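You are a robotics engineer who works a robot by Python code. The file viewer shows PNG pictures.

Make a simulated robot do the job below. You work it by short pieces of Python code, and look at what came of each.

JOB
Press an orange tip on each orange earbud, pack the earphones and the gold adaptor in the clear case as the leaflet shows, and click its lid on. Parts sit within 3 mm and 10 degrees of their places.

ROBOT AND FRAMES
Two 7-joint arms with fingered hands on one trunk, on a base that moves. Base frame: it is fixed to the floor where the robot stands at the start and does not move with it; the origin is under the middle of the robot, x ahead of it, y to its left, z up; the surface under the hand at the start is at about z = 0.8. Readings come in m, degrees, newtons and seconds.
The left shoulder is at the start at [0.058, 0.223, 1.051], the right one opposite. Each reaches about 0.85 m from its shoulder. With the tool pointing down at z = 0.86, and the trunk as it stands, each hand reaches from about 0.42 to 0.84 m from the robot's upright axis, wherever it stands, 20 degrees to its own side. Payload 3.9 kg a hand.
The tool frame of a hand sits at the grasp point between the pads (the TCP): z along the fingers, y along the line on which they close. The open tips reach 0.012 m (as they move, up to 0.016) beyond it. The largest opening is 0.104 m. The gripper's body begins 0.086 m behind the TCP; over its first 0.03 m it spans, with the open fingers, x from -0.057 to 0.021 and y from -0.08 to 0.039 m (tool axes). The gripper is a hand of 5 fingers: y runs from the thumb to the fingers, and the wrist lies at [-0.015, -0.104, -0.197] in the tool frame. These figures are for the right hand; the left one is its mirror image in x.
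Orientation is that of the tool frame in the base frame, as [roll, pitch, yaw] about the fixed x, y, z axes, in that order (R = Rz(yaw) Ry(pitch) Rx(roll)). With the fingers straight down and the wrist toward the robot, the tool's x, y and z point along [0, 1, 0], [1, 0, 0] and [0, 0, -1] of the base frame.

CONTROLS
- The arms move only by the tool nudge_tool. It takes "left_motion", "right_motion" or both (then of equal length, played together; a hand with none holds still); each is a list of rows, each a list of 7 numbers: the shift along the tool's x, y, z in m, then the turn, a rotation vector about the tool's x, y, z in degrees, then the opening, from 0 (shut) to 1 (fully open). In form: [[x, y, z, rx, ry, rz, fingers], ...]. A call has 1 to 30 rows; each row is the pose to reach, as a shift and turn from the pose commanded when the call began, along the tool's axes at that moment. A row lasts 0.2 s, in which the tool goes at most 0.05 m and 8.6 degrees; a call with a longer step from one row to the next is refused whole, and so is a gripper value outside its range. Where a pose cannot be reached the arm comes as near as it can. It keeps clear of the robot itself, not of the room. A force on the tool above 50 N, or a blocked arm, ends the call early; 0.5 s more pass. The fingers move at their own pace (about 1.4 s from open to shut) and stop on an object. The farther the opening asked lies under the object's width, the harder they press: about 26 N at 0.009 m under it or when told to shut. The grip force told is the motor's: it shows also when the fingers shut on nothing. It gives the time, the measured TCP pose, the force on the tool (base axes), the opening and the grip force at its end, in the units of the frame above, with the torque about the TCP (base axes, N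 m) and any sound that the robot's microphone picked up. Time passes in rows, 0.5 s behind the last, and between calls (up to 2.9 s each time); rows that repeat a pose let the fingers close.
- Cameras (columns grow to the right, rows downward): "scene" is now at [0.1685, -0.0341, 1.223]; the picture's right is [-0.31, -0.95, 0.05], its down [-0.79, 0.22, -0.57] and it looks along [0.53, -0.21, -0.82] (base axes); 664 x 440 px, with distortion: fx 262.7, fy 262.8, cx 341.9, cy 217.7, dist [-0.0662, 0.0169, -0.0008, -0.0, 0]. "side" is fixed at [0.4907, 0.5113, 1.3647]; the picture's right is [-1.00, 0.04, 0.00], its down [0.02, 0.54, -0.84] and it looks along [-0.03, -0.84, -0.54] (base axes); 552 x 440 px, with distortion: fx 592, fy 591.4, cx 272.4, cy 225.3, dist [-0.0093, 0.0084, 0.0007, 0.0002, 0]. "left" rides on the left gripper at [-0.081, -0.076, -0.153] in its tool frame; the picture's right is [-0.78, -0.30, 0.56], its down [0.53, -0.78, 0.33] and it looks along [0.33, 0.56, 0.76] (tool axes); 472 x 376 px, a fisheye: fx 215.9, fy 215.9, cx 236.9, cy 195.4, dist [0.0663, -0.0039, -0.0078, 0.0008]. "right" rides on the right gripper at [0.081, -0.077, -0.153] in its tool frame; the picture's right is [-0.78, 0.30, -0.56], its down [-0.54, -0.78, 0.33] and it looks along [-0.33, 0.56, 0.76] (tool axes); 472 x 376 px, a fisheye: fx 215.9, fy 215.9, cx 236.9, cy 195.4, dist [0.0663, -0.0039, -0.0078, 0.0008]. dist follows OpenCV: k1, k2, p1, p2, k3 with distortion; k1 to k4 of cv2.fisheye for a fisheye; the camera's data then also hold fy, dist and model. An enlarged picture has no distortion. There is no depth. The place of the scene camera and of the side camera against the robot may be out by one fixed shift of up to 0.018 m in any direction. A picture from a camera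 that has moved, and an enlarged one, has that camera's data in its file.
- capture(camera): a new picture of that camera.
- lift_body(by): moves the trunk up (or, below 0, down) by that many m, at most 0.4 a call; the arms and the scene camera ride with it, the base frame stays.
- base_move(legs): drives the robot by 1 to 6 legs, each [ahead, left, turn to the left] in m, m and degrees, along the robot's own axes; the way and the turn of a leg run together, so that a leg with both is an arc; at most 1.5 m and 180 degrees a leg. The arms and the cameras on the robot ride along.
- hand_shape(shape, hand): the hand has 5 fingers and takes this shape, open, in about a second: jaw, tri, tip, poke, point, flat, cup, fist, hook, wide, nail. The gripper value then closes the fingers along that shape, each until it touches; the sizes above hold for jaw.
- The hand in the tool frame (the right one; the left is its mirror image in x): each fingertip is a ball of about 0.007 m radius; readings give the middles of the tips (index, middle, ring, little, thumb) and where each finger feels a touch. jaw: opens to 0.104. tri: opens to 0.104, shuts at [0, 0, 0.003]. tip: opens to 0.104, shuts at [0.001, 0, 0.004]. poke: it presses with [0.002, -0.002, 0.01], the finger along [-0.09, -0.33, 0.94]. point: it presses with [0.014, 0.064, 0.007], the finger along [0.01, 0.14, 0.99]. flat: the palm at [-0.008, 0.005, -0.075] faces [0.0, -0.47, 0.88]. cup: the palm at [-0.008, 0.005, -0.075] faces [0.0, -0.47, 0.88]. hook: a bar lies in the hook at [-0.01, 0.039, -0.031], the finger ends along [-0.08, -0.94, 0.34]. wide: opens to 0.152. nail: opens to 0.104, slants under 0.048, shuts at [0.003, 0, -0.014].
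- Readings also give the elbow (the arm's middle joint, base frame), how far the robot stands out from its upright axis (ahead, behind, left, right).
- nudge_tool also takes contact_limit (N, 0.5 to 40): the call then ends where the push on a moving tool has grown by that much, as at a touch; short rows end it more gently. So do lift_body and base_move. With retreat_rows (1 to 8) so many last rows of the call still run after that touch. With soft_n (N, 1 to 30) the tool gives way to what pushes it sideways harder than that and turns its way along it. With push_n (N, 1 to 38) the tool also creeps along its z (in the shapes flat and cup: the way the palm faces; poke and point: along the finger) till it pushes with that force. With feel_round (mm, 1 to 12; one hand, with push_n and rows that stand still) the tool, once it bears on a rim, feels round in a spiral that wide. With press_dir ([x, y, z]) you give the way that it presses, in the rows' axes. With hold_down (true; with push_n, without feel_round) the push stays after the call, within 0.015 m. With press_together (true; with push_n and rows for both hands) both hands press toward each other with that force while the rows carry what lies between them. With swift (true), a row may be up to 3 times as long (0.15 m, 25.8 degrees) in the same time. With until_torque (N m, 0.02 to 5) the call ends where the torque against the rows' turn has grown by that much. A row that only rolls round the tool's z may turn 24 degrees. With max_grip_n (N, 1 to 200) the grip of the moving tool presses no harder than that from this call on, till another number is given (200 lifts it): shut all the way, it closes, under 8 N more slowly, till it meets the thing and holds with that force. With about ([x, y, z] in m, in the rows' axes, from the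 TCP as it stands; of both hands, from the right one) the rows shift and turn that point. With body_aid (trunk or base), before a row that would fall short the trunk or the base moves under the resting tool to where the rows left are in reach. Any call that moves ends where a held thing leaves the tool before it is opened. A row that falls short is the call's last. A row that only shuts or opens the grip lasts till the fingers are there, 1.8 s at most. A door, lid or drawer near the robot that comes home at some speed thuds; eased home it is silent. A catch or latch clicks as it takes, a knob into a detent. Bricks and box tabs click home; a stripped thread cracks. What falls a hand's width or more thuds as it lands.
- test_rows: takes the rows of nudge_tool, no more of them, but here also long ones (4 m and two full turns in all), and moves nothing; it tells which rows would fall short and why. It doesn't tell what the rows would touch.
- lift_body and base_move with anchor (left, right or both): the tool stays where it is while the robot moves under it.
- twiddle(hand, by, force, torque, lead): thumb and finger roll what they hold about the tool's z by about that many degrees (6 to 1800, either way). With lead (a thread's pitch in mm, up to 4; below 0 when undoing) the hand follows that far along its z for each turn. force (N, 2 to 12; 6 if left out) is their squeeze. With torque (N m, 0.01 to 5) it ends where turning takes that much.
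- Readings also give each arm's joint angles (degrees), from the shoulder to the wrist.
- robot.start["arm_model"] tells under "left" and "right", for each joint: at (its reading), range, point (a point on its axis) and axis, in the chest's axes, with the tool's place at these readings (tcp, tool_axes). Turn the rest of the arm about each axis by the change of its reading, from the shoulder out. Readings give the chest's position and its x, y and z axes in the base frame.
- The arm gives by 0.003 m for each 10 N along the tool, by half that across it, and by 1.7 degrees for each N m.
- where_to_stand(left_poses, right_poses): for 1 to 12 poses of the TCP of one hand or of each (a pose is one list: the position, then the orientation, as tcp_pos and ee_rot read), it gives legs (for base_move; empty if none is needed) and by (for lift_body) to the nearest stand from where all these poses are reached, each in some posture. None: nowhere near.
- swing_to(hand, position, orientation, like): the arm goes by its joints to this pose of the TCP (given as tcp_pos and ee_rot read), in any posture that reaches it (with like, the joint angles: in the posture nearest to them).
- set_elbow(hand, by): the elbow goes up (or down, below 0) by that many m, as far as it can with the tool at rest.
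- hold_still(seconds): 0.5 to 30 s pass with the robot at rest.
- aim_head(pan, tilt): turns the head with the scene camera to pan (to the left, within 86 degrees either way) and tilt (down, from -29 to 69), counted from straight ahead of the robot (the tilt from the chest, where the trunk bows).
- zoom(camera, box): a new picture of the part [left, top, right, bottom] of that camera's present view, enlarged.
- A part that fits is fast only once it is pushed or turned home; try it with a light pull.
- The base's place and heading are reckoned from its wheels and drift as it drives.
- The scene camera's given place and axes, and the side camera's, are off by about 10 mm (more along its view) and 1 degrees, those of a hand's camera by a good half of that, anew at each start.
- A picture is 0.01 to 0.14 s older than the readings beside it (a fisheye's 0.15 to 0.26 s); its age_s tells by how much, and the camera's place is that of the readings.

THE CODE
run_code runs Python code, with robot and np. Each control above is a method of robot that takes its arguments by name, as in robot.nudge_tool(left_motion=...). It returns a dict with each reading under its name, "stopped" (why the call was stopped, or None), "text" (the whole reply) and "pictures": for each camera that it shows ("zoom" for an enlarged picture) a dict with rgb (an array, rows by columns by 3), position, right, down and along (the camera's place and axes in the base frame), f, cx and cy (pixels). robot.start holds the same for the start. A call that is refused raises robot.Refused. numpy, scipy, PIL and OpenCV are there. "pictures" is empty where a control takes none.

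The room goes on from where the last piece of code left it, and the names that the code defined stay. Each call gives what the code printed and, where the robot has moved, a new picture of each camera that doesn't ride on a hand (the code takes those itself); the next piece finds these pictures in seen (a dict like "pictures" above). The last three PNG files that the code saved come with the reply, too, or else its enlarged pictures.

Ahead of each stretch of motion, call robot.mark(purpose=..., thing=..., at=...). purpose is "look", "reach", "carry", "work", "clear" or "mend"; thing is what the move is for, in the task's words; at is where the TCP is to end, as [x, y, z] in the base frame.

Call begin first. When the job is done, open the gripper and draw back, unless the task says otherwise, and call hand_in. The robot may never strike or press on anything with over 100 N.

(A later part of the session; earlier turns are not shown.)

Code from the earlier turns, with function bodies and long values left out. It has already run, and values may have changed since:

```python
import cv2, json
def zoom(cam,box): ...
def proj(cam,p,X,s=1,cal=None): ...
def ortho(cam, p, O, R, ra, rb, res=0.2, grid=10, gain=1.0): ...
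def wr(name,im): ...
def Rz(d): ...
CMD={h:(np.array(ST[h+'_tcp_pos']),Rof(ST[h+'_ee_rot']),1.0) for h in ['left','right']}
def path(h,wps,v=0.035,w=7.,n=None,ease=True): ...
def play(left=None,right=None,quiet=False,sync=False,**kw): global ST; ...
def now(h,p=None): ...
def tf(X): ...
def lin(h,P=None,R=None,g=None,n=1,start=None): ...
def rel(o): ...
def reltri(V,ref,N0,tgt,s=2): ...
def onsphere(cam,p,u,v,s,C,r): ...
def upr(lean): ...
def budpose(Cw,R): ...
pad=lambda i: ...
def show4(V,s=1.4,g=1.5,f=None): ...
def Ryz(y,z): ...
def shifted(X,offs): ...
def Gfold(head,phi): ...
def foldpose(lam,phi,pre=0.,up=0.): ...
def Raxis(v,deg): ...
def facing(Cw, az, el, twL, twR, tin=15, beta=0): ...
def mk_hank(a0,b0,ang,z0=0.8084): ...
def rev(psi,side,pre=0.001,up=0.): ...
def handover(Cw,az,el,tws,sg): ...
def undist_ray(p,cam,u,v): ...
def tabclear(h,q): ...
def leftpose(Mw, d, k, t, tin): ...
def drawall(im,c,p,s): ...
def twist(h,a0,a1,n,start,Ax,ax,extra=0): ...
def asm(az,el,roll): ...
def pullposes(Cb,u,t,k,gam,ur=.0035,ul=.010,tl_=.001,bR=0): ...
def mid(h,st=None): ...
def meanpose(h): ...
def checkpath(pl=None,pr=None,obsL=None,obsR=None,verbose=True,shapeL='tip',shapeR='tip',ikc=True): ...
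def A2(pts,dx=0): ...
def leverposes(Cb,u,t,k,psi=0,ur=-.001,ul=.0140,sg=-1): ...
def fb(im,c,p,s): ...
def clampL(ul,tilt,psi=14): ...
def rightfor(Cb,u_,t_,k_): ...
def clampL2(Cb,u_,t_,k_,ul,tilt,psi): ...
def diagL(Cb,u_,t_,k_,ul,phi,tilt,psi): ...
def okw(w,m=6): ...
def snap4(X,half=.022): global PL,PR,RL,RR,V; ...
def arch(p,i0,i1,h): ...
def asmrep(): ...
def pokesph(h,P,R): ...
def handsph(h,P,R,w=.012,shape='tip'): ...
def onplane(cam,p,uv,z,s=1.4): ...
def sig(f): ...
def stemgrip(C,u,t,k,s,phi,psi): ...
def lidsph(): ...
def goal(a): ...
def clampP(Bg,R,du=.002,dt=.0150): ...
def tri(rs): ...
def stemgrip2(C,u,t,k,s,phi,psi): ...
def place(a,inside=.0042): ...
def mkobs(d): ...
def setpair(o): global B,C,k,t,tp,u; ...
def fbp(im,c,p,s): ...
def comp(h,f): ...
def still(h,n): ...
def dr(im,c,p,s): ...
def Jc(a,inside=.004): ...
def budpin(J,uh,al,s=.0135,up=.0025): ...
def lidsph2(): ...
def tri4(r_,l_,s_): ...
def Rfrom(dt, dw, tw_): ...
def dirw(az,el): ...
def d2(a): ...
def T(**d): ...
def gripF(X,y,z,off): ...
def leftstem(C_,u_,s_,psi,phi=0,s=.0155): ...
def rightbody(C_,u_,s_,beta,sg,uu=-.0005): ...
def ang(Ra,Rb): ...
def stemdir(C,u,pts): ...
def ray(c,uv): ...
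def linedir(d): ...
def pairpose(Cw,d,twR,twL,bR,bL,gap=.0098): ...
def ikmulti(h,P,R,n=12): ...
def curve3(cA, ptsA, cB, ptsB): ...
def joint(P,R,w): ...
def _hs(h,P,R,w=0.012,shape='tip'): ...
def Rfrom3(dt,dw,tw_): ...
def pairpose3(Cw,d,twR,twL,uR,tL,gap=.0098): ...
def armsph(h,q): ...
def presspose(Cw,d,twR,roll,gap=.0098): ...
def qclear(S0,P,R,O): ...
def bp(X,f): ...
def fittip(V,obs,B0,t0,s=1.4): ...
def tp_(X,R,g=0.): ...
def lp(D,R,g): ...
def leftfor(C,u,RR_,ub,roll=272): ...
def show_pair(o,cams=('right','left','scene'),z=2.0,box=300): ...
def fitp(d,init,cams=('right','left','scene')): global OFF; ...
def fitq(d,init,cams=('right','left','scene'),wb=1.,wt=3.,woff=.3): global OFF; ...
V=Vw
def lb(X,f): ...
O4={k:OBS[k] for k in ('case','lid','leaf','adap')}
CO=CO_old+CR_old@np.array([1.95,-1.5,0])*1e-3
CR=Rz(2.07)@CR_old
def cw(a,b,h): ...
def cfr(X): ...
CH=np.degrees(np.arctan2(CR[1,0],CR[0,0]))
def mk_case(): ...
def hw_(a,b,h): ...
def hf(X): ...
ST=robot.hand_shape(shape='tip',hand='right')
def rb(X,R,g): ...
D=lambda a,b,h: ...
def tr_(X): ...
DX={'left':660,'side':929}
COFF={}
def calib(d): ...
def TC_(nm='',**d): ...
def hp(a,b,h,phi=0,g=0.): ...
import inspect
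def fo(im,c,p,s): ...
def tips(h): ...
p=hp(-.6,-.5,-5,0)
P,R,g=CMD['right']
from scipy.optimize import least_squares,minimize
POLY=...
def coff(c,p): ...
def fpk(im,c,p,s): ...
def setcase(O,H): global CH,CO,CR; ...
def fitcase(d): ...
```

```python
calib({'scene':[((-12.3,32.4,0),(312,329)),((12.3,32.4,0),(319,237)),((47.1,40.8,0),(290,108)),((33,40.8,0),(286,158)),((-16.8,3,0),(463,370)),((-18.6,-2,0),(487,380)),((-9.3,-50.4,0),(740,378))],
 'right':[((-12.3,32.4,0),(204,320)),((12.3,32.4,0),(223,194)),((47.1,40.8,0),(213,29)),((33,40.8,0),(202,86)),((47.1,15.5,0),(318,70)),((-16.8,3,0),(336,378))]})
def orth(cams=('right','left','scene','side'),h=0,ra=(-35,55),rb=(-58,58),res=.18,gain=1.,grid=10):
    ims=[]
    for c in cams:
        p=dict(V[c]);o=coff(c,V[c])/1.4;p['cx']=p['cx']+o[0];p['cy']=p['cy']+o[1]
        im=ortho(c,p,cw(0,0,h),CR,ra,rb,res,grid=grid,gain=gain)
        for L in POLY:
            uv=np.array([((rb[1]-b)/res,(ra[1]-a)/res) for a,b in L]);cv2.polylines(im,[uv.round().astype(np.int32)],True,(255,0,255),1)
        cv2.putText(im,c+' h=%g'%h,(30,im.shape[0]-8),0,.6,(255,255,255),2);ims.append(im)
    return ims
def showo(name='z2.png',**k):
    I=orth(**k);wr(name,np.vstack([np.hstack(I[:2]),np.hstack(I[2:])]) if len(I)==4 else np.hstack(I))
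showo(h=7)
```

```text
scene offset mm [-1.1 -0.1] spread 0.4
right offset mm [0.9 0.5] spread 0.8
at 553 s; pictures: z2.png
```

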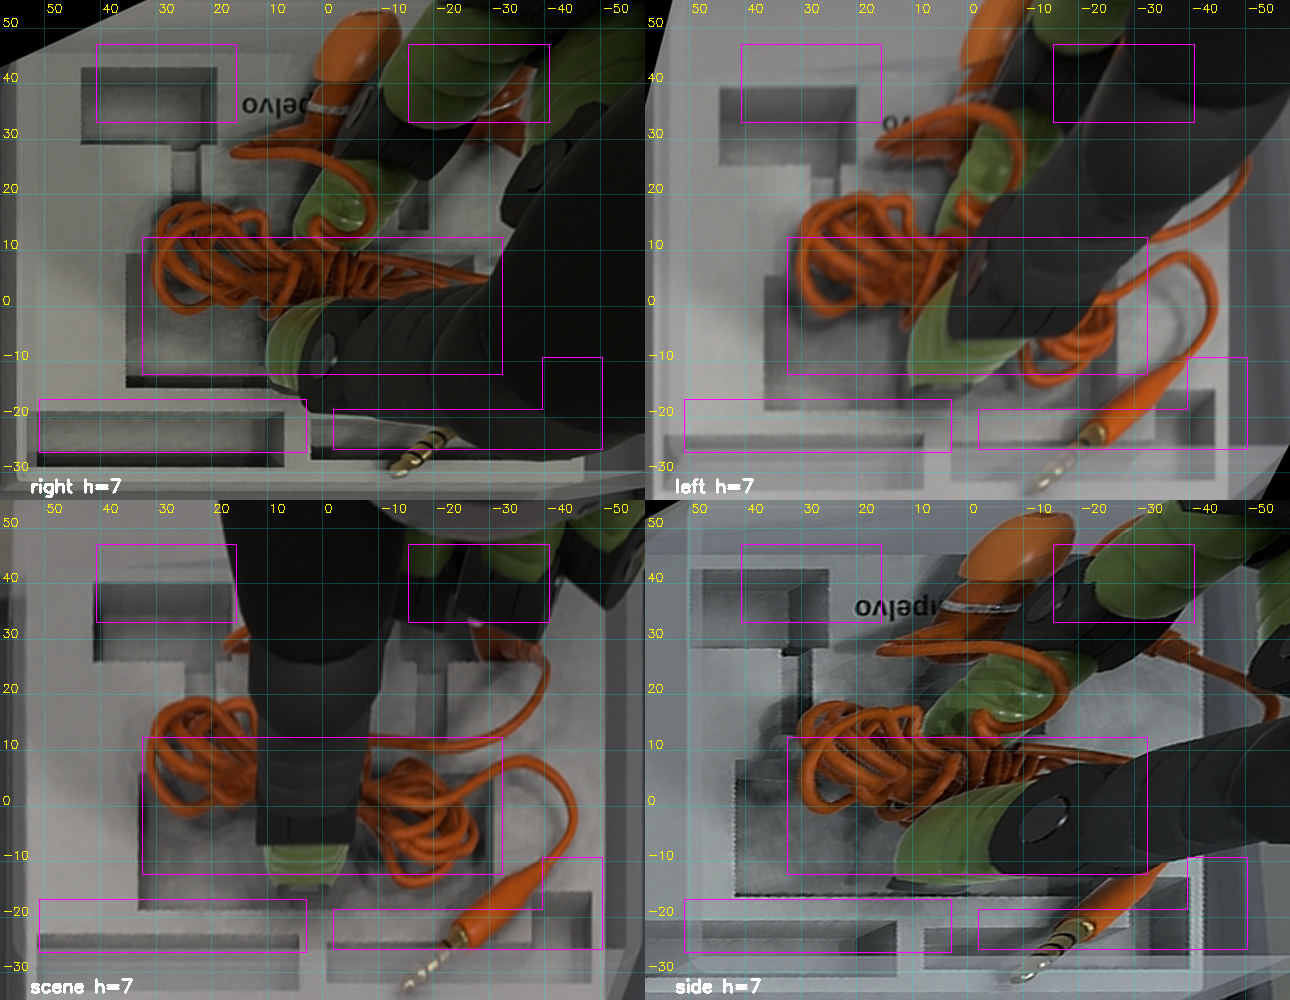

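```python
P,R,g=CMD['right']
C0=cw(3.3,1.2,5);C1=cw(0,0,5)
R1=Rz(14.3)@R;P1=C1+Rz(14.3)@(P-C0)+[0,0,.002]
pr=lin('right',P+[0,0,.0025],R,g,1)
pr+=lin('right',P1,R1,g,4,start=pr[-1]);pr+=[pr[-1]]*2
checkpath(None,pr,None,{k:O4[k] for k in ('leaf','lid','adap')})
robot.mark(purpose='mend',thing='earphones (hank) back over its pocket',at=P1.tolist())
r=play(right=pr,contact_limit=4)
print(tips('right'))
snap4(cw(0,0,3),0.06);showo(h=7)
```

```text
7 rows {'r-leaf': (65.3, 0), 'r-lid': (102.0, 0), 'r-adap': (139.0, 0), 'r-low': (14.6, 4), 'r-ikerr': (-0.0, 6), 'r-margin': (17.7, 4), 'r-tab': (183.0, 0), 'hands': (94.4, 1)} {'left': [82, 33, -73, 126, 52, -65, 90], 'right': [105, 63, -99, 126, 52, -86, 93]}
right [ 0.4791 -0.2744  0.836 ] [180.    0.2  64.1] dev mm [0.3 1.9 2.2] deg 0.3 F [-0.2, -0.9, 0.1] w 0.0103 g 4.8
    q [ 111   62 -106  127   53  -84   95] idx [0.0009, 0.0135, 0.0044] th [-0.0004, -0.0114, 0.0036]
  > left_mean force: [-0.19, -0.09, -0.28]
  > right_mean force: [0.04, 0.51, -0.32]
  > right_touch: [[-0.0002, 0.0081, 0.004], -, -, -, [0.0009, -0.0046, 0.0028]]
  > right joints allow a turn about the tool's z of: [90.0, -240.0]
[array([11. ,  1.7, 11.4]), array([-13.9,   0.4,  12.2])]
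[('right', 660), ('left', 660), ('scene', 929), ('side', 772)]
at 555 s; pictures: scene, side, z0.png, z1.png, z2.png
```

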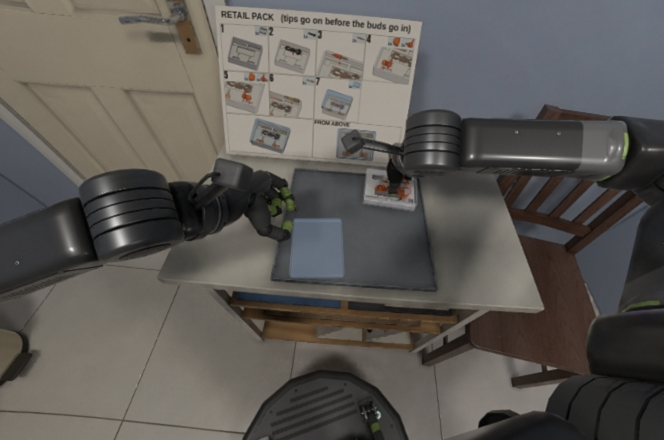

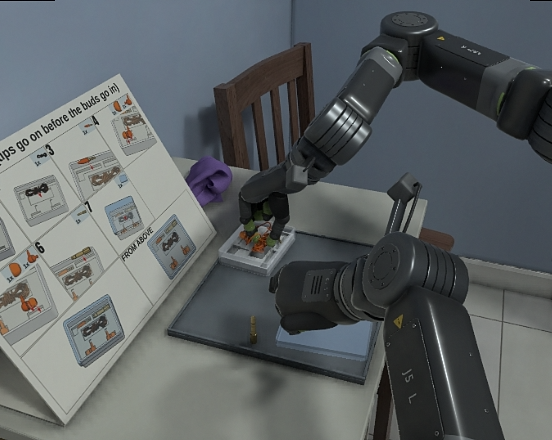

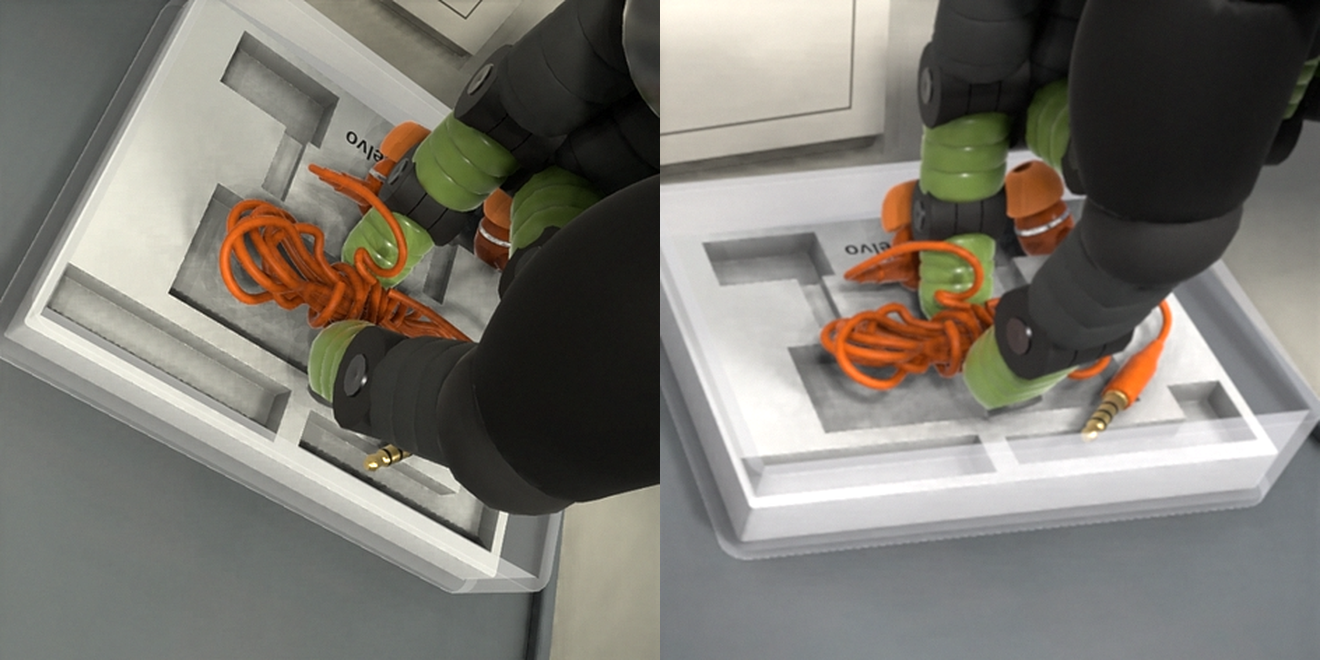

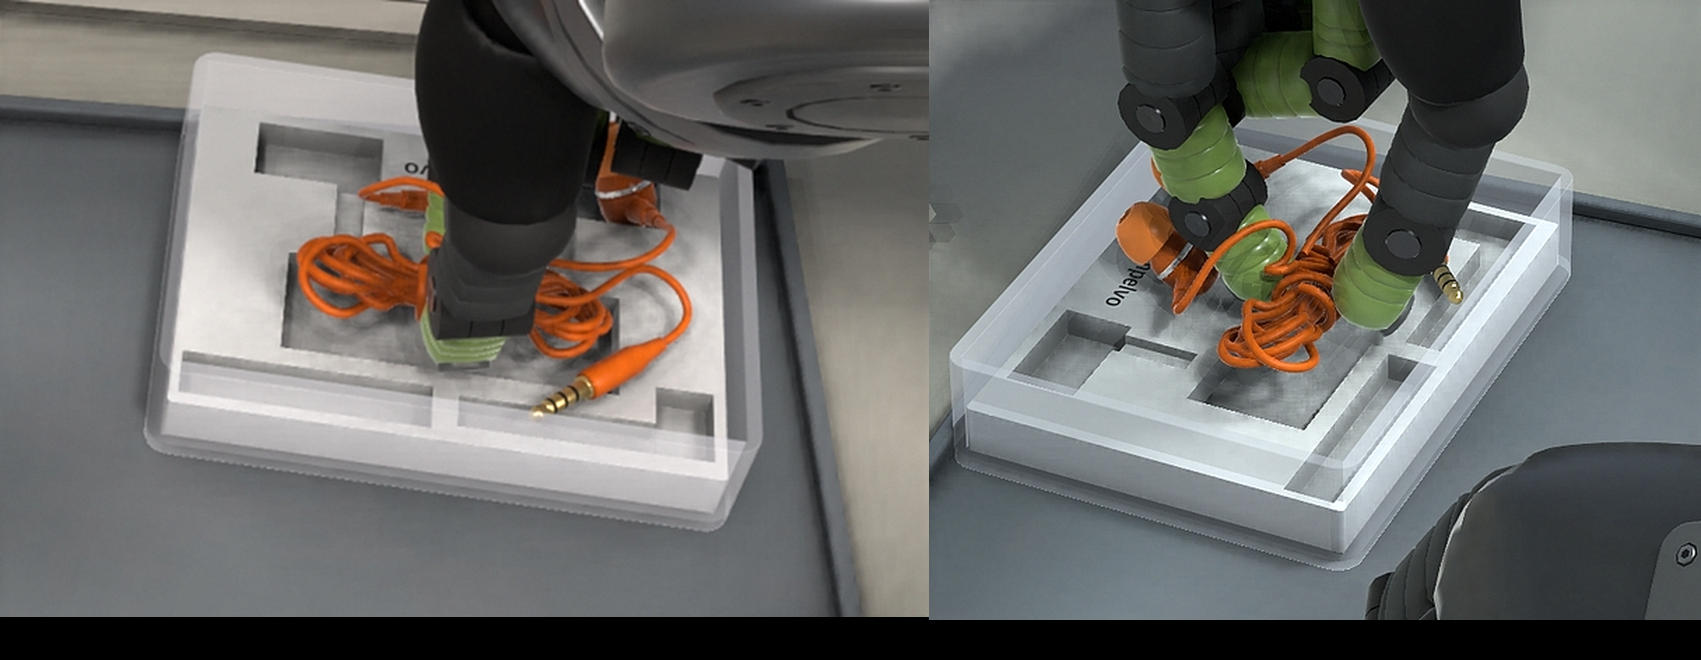

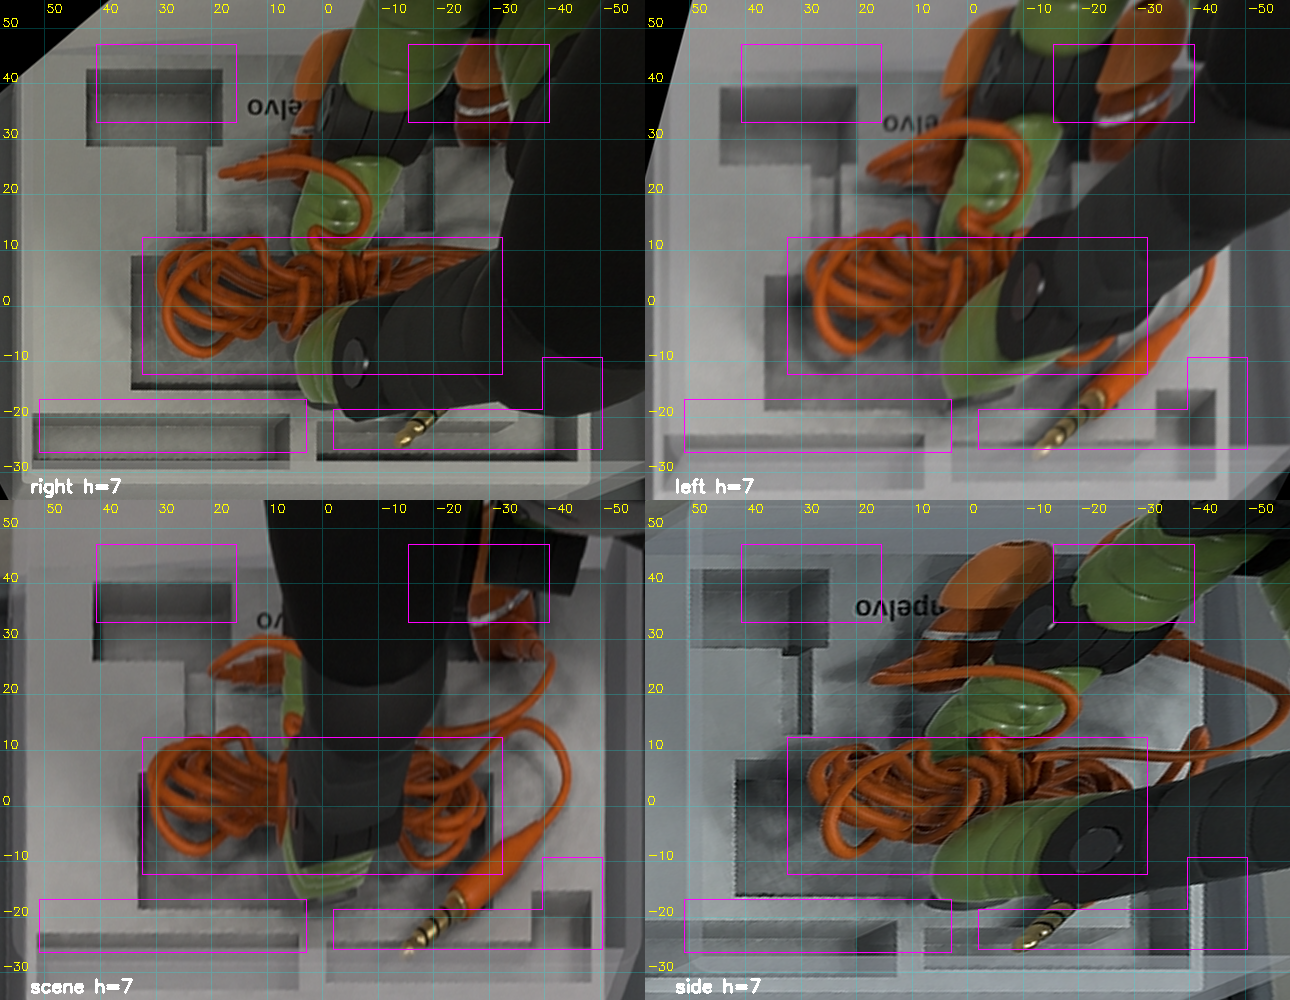

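```python
P,R,g=CMD['right']
P1=P+CR@np.array([0,-.0006,-.0015])
robot.mark(purpose='carry',thing='earphones (hank) into the big pocket',at=P1.tolist())
r=play(right=[(P1,R,g),(P1,R,g),(P1,R,.16),(P1,R,.16),(P1,R,.16)])
print(tips('right'))
snap4(cw(0,0,3),0.06);showo(h=0)
```

```text
right [ 0.4779 -0.2781  0.8338] [179.9   0.1  64. ] dev mm [-0.7 -1.2  1.5] deg 0.1 F [-1.3, -1.3, 0.0] w 0.0182 g 0.0
    q [ 110   62 -106  127   53  -84   95] idx [-0.0004, 0.0154, 0.004] th [-0.0001, -0.0173, 0.0028]
  > left_mean force: [-0.21, 0.0, -0.06]
  > right_mean force: [0.07, 0.11, 0.07]
  > right joints allow a turn about the tool's z of: [90.0, -240.0]
[array([13.2, -0.7,  9.7]), array([-19.5,  -0.5,  10.8])]
[('right', 660), ('left', 660), ('scene', 929), ('side', 772)]
at 557 s; pictures: scene, side, z0.png, z1.png, z2.png
```

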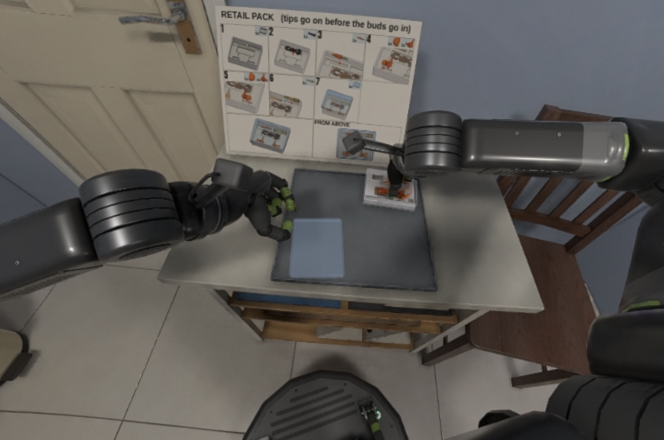

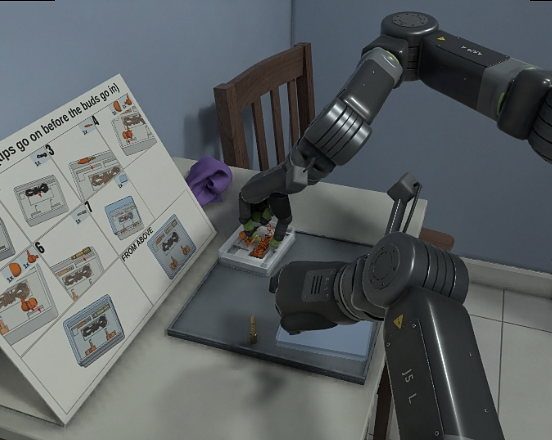

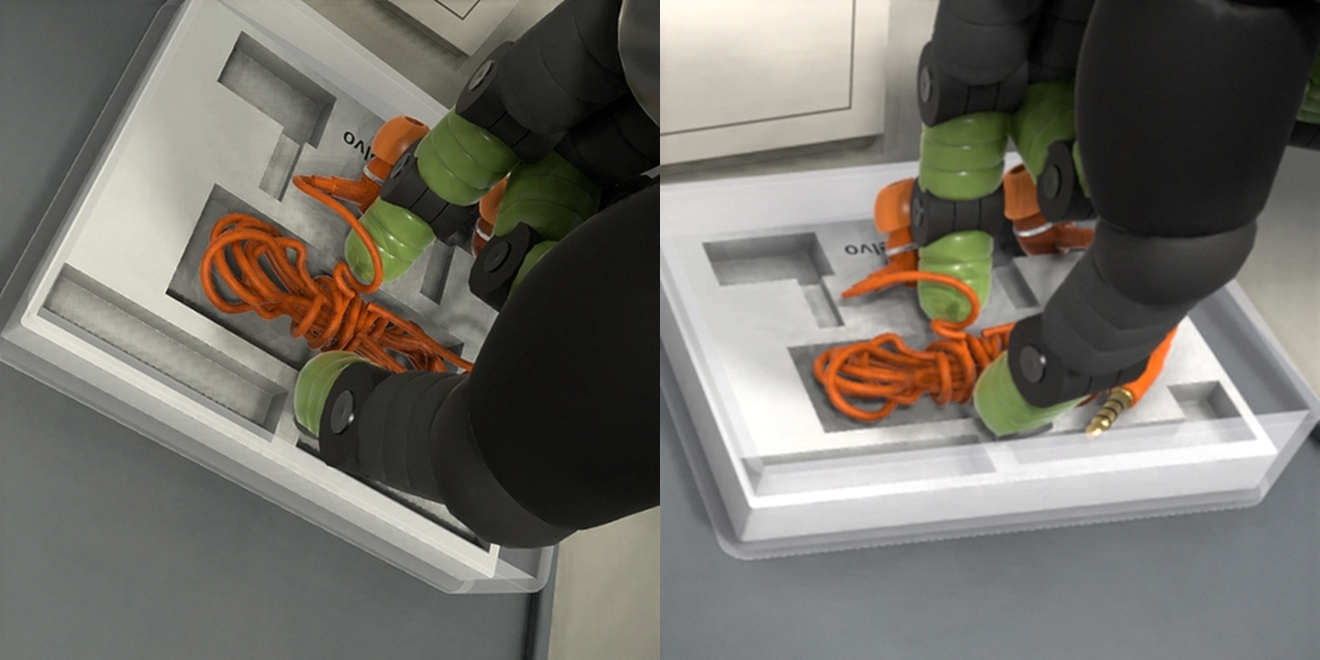

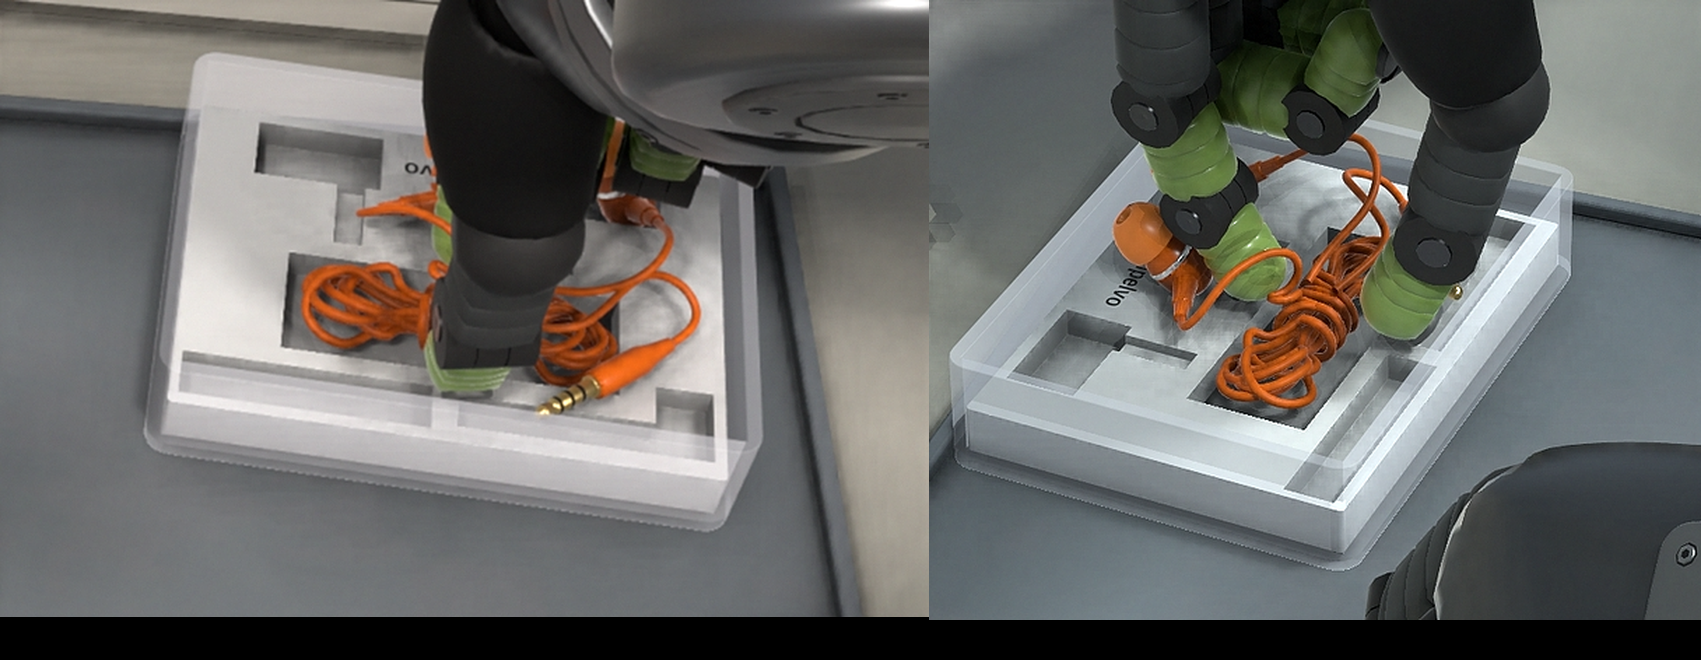

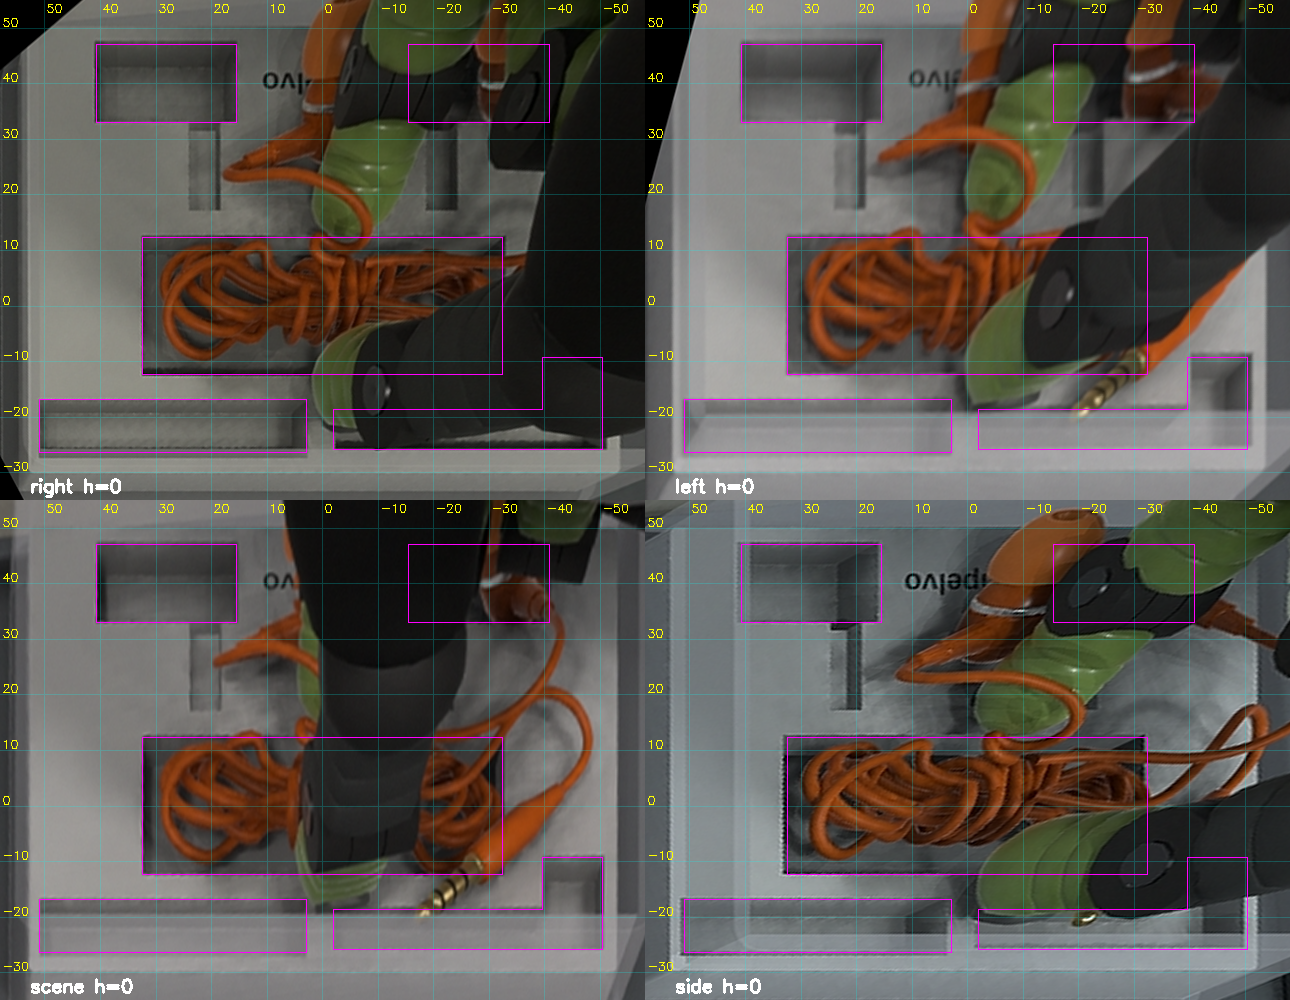

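```python
P,R,g=CMD['right']
P1=P+CR@np.array([0,-.001,.012]);P2=P+CR@np.array([0,-.025,.045])
robot.mark(purpose='clear',thing='earphones (hank)',at=P2.tolist())
pr=path('right',[(P1,R,g),(P2,R,g)],v=.009);pr+=[pr[-1]]*2
checkpath(None,pr,None,{k:O4[k] for k in ('leaf','lid','adap')})
r=play(right=pr)
print(tips('right'))
snap4(cw(5,-10,3),0.06);showo(h=3)
```

```text
9 rows {'r-leaf': (66.0, 0), 'r-lid': (101.9, 0), 'r-adap': (153.8, 0), 'r-low': (20.2, 0), 'r-ikerr': (-0.0, 8), 'r-margin': (16.0, 6), 'r-tab': (188.0, 0), 'hands': (101.6, 0)} {'left': [82, 33, -73, 126, 52, -65, 90], 'right': [113, 68, -99, 128, 58, -87, 87]}
right [ 0.4652 -0.2982  0.8775] [179.9   0.2  64.1] dev mm [-2.4  1.1  0.2] deg 0.3 F [-0.3, -0.8, -0.5] w 0.0182 g 0.1
    q [ 115   68 -101  129   59  -87   88] idx [-0.0004, 0.0154, 0.004] th [-0.0001, -0.0173, 0.0028]
  > left_mean force: [-0.28, -0.33, -0.01]
  > right_mean force: [-0.14, 0.02, 0.65]
  > right joints allow a turn about the tool's z of: [110.0, -240.0]
[array([ 12.6, -25.7,  55.4]), array([-20.1, -25.4,  56.5])]
[('right', 660), ('left', 660), ('scene', 929), ('side', 772)]
at 559 s; pictures: scene, side, z0.png, z1.png, z2.png
```

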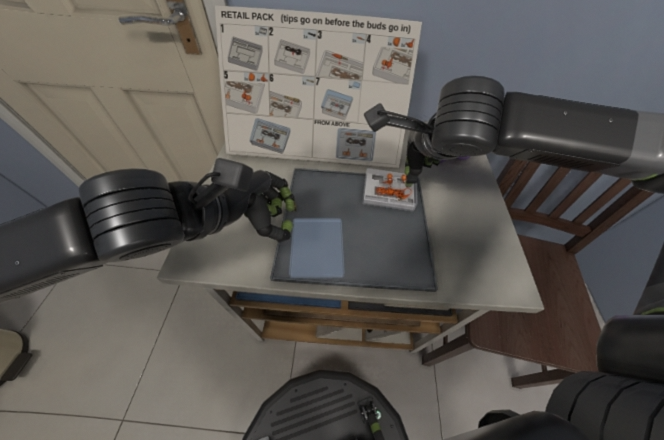

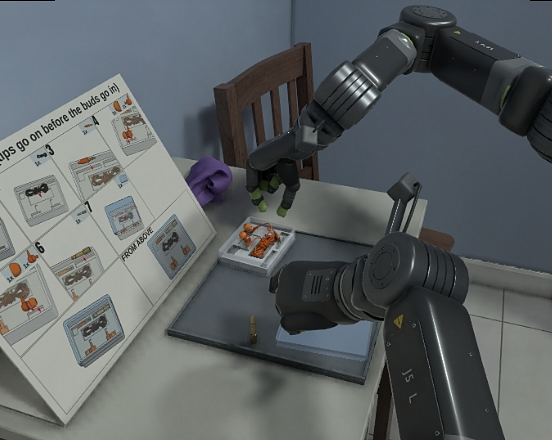

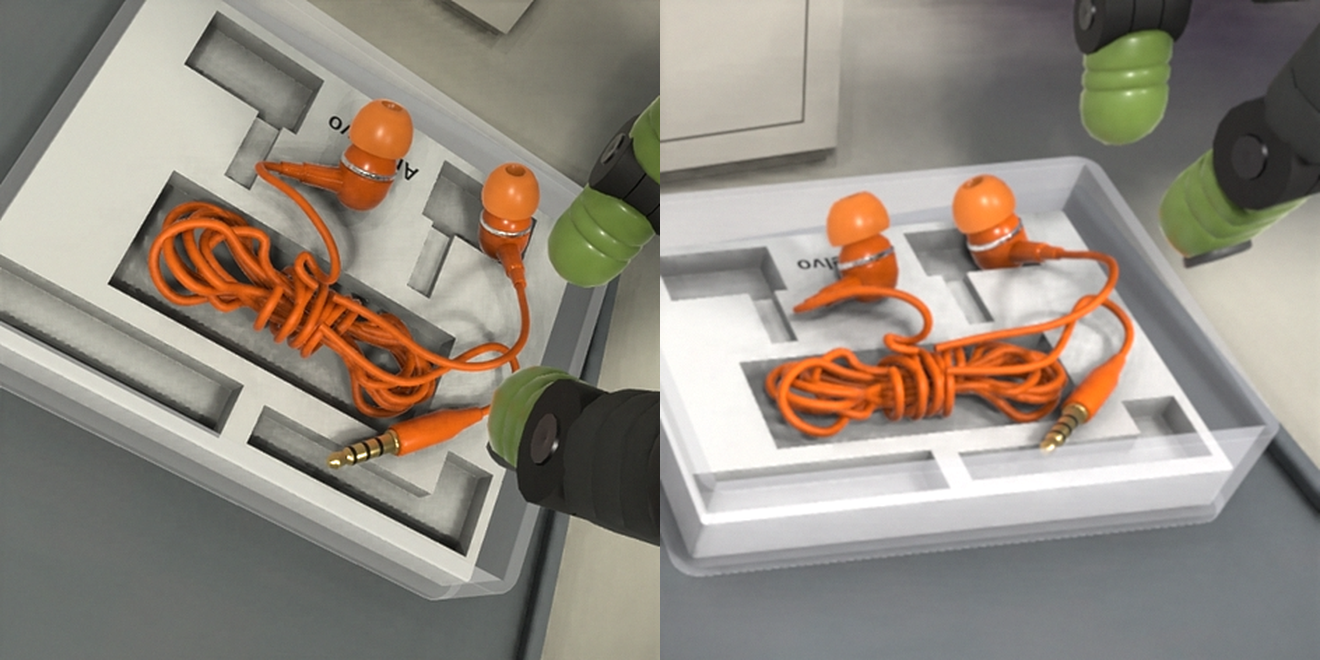

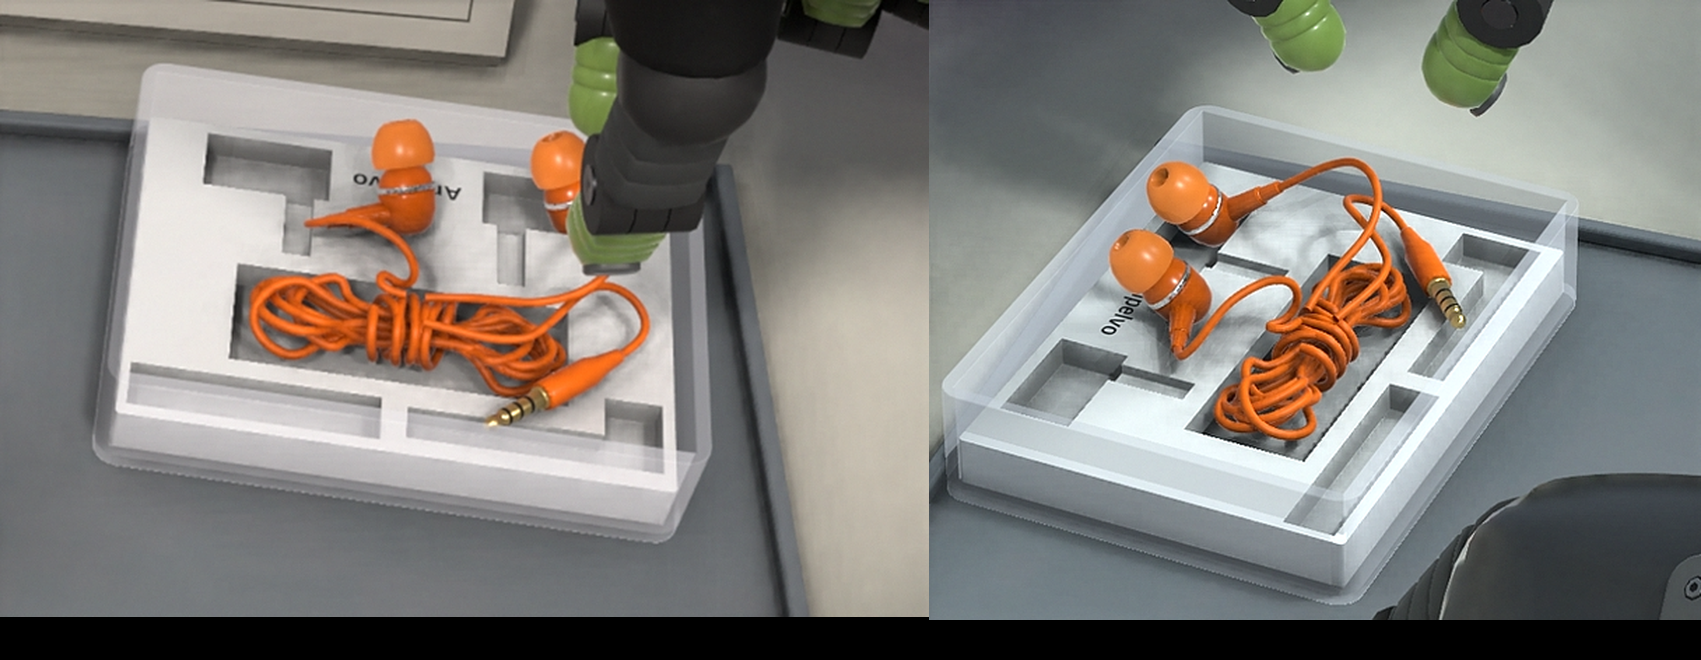

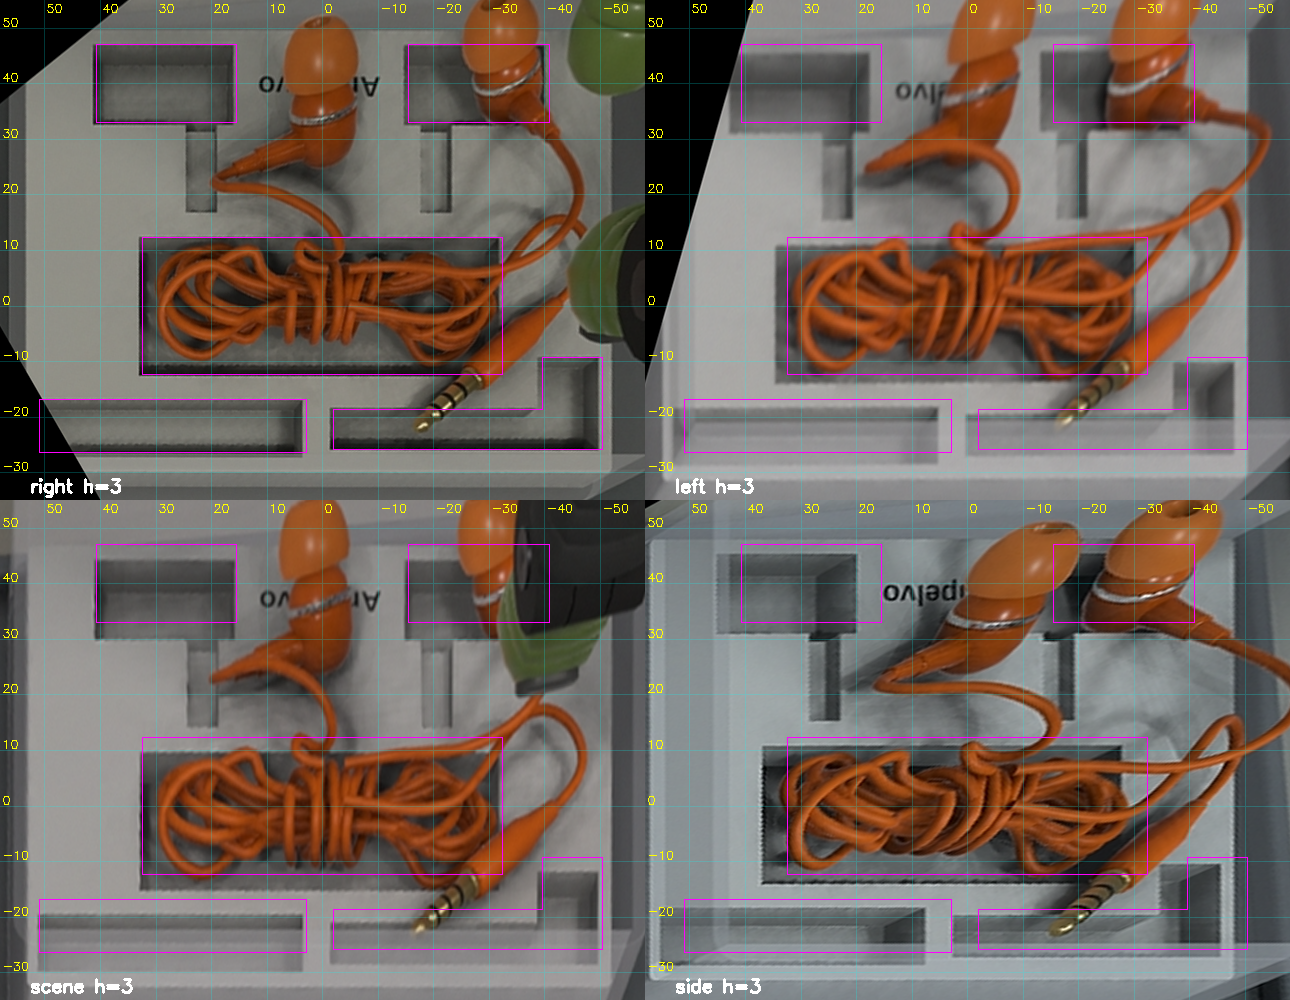

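```python
za=zoom('scene',[325,120,390,165]);zb=zoom('scene',[318,40,372,82])
zc=zoom('side',[140,205,205,285]);zd=zoom('side',[65,130,130,210])
def rs(p,h=620): 
    im=p['rgb'];return cv2.resize(im,(int(im.shape[1]*h/im.shape[0]),h),interpolation=cv2.INTER_CUBIC)
wr('z0.png',np.hstack([rs(za),rs(zb)]));wr('z1.png',np.hstack([rs(zc),rs(zd)]))
```

```text
at 559 s; pictures: z0.png, z1.png
```

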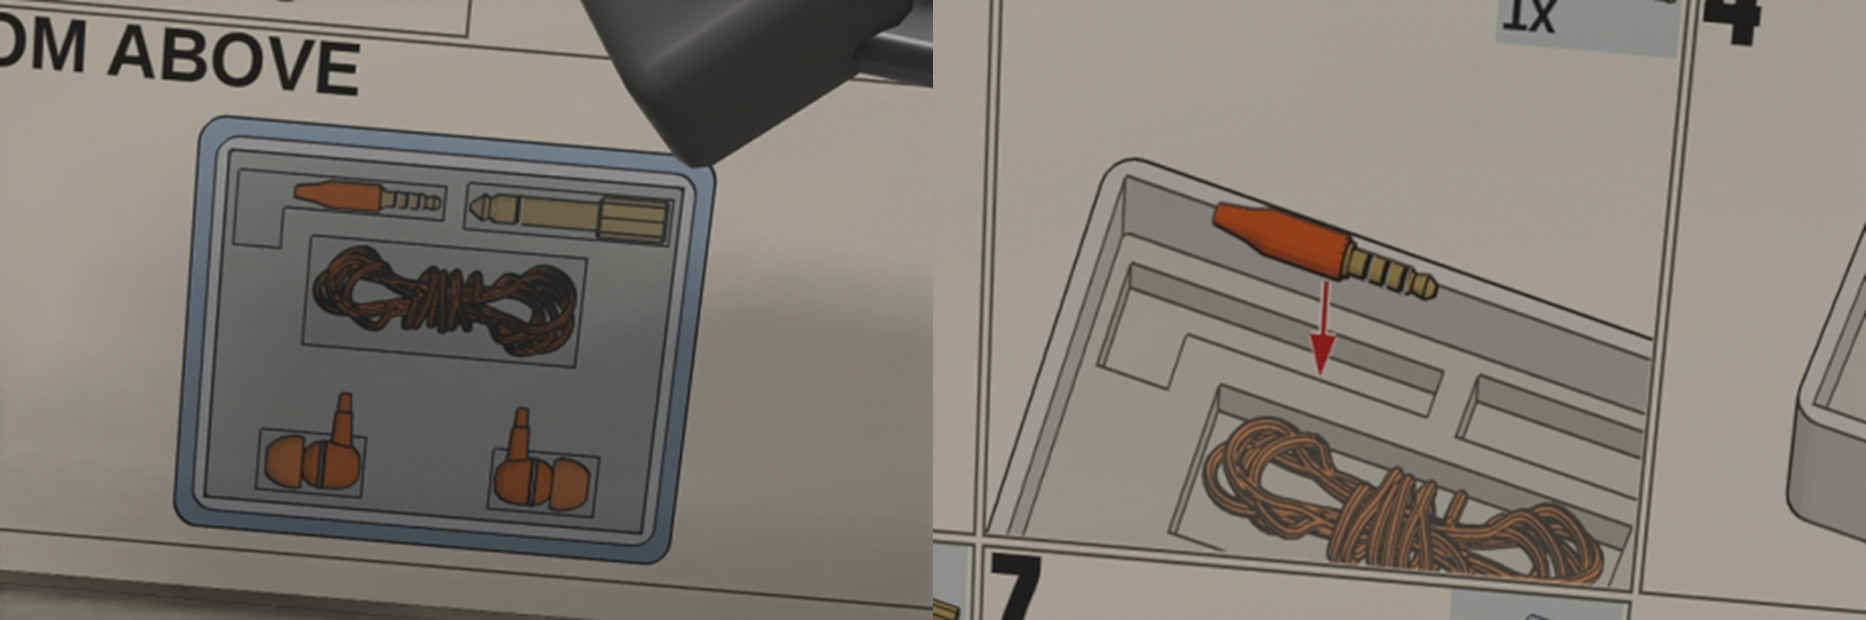

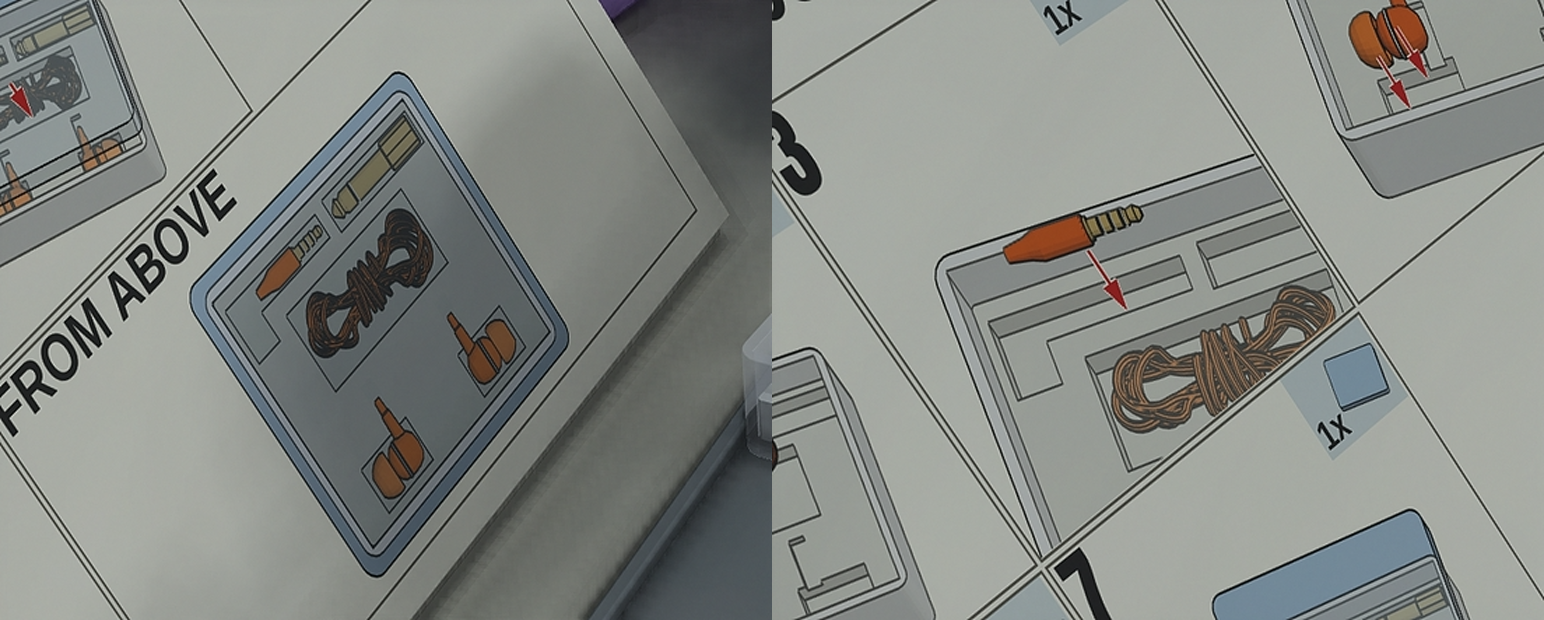

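```python
snap4(cw(8,-30,5),0.04)
```

```text
[('right', 660), ('left', 660), ('scene', 929), ('side', 772)]
at 559 s; pictures: z0.png, z1.png
```

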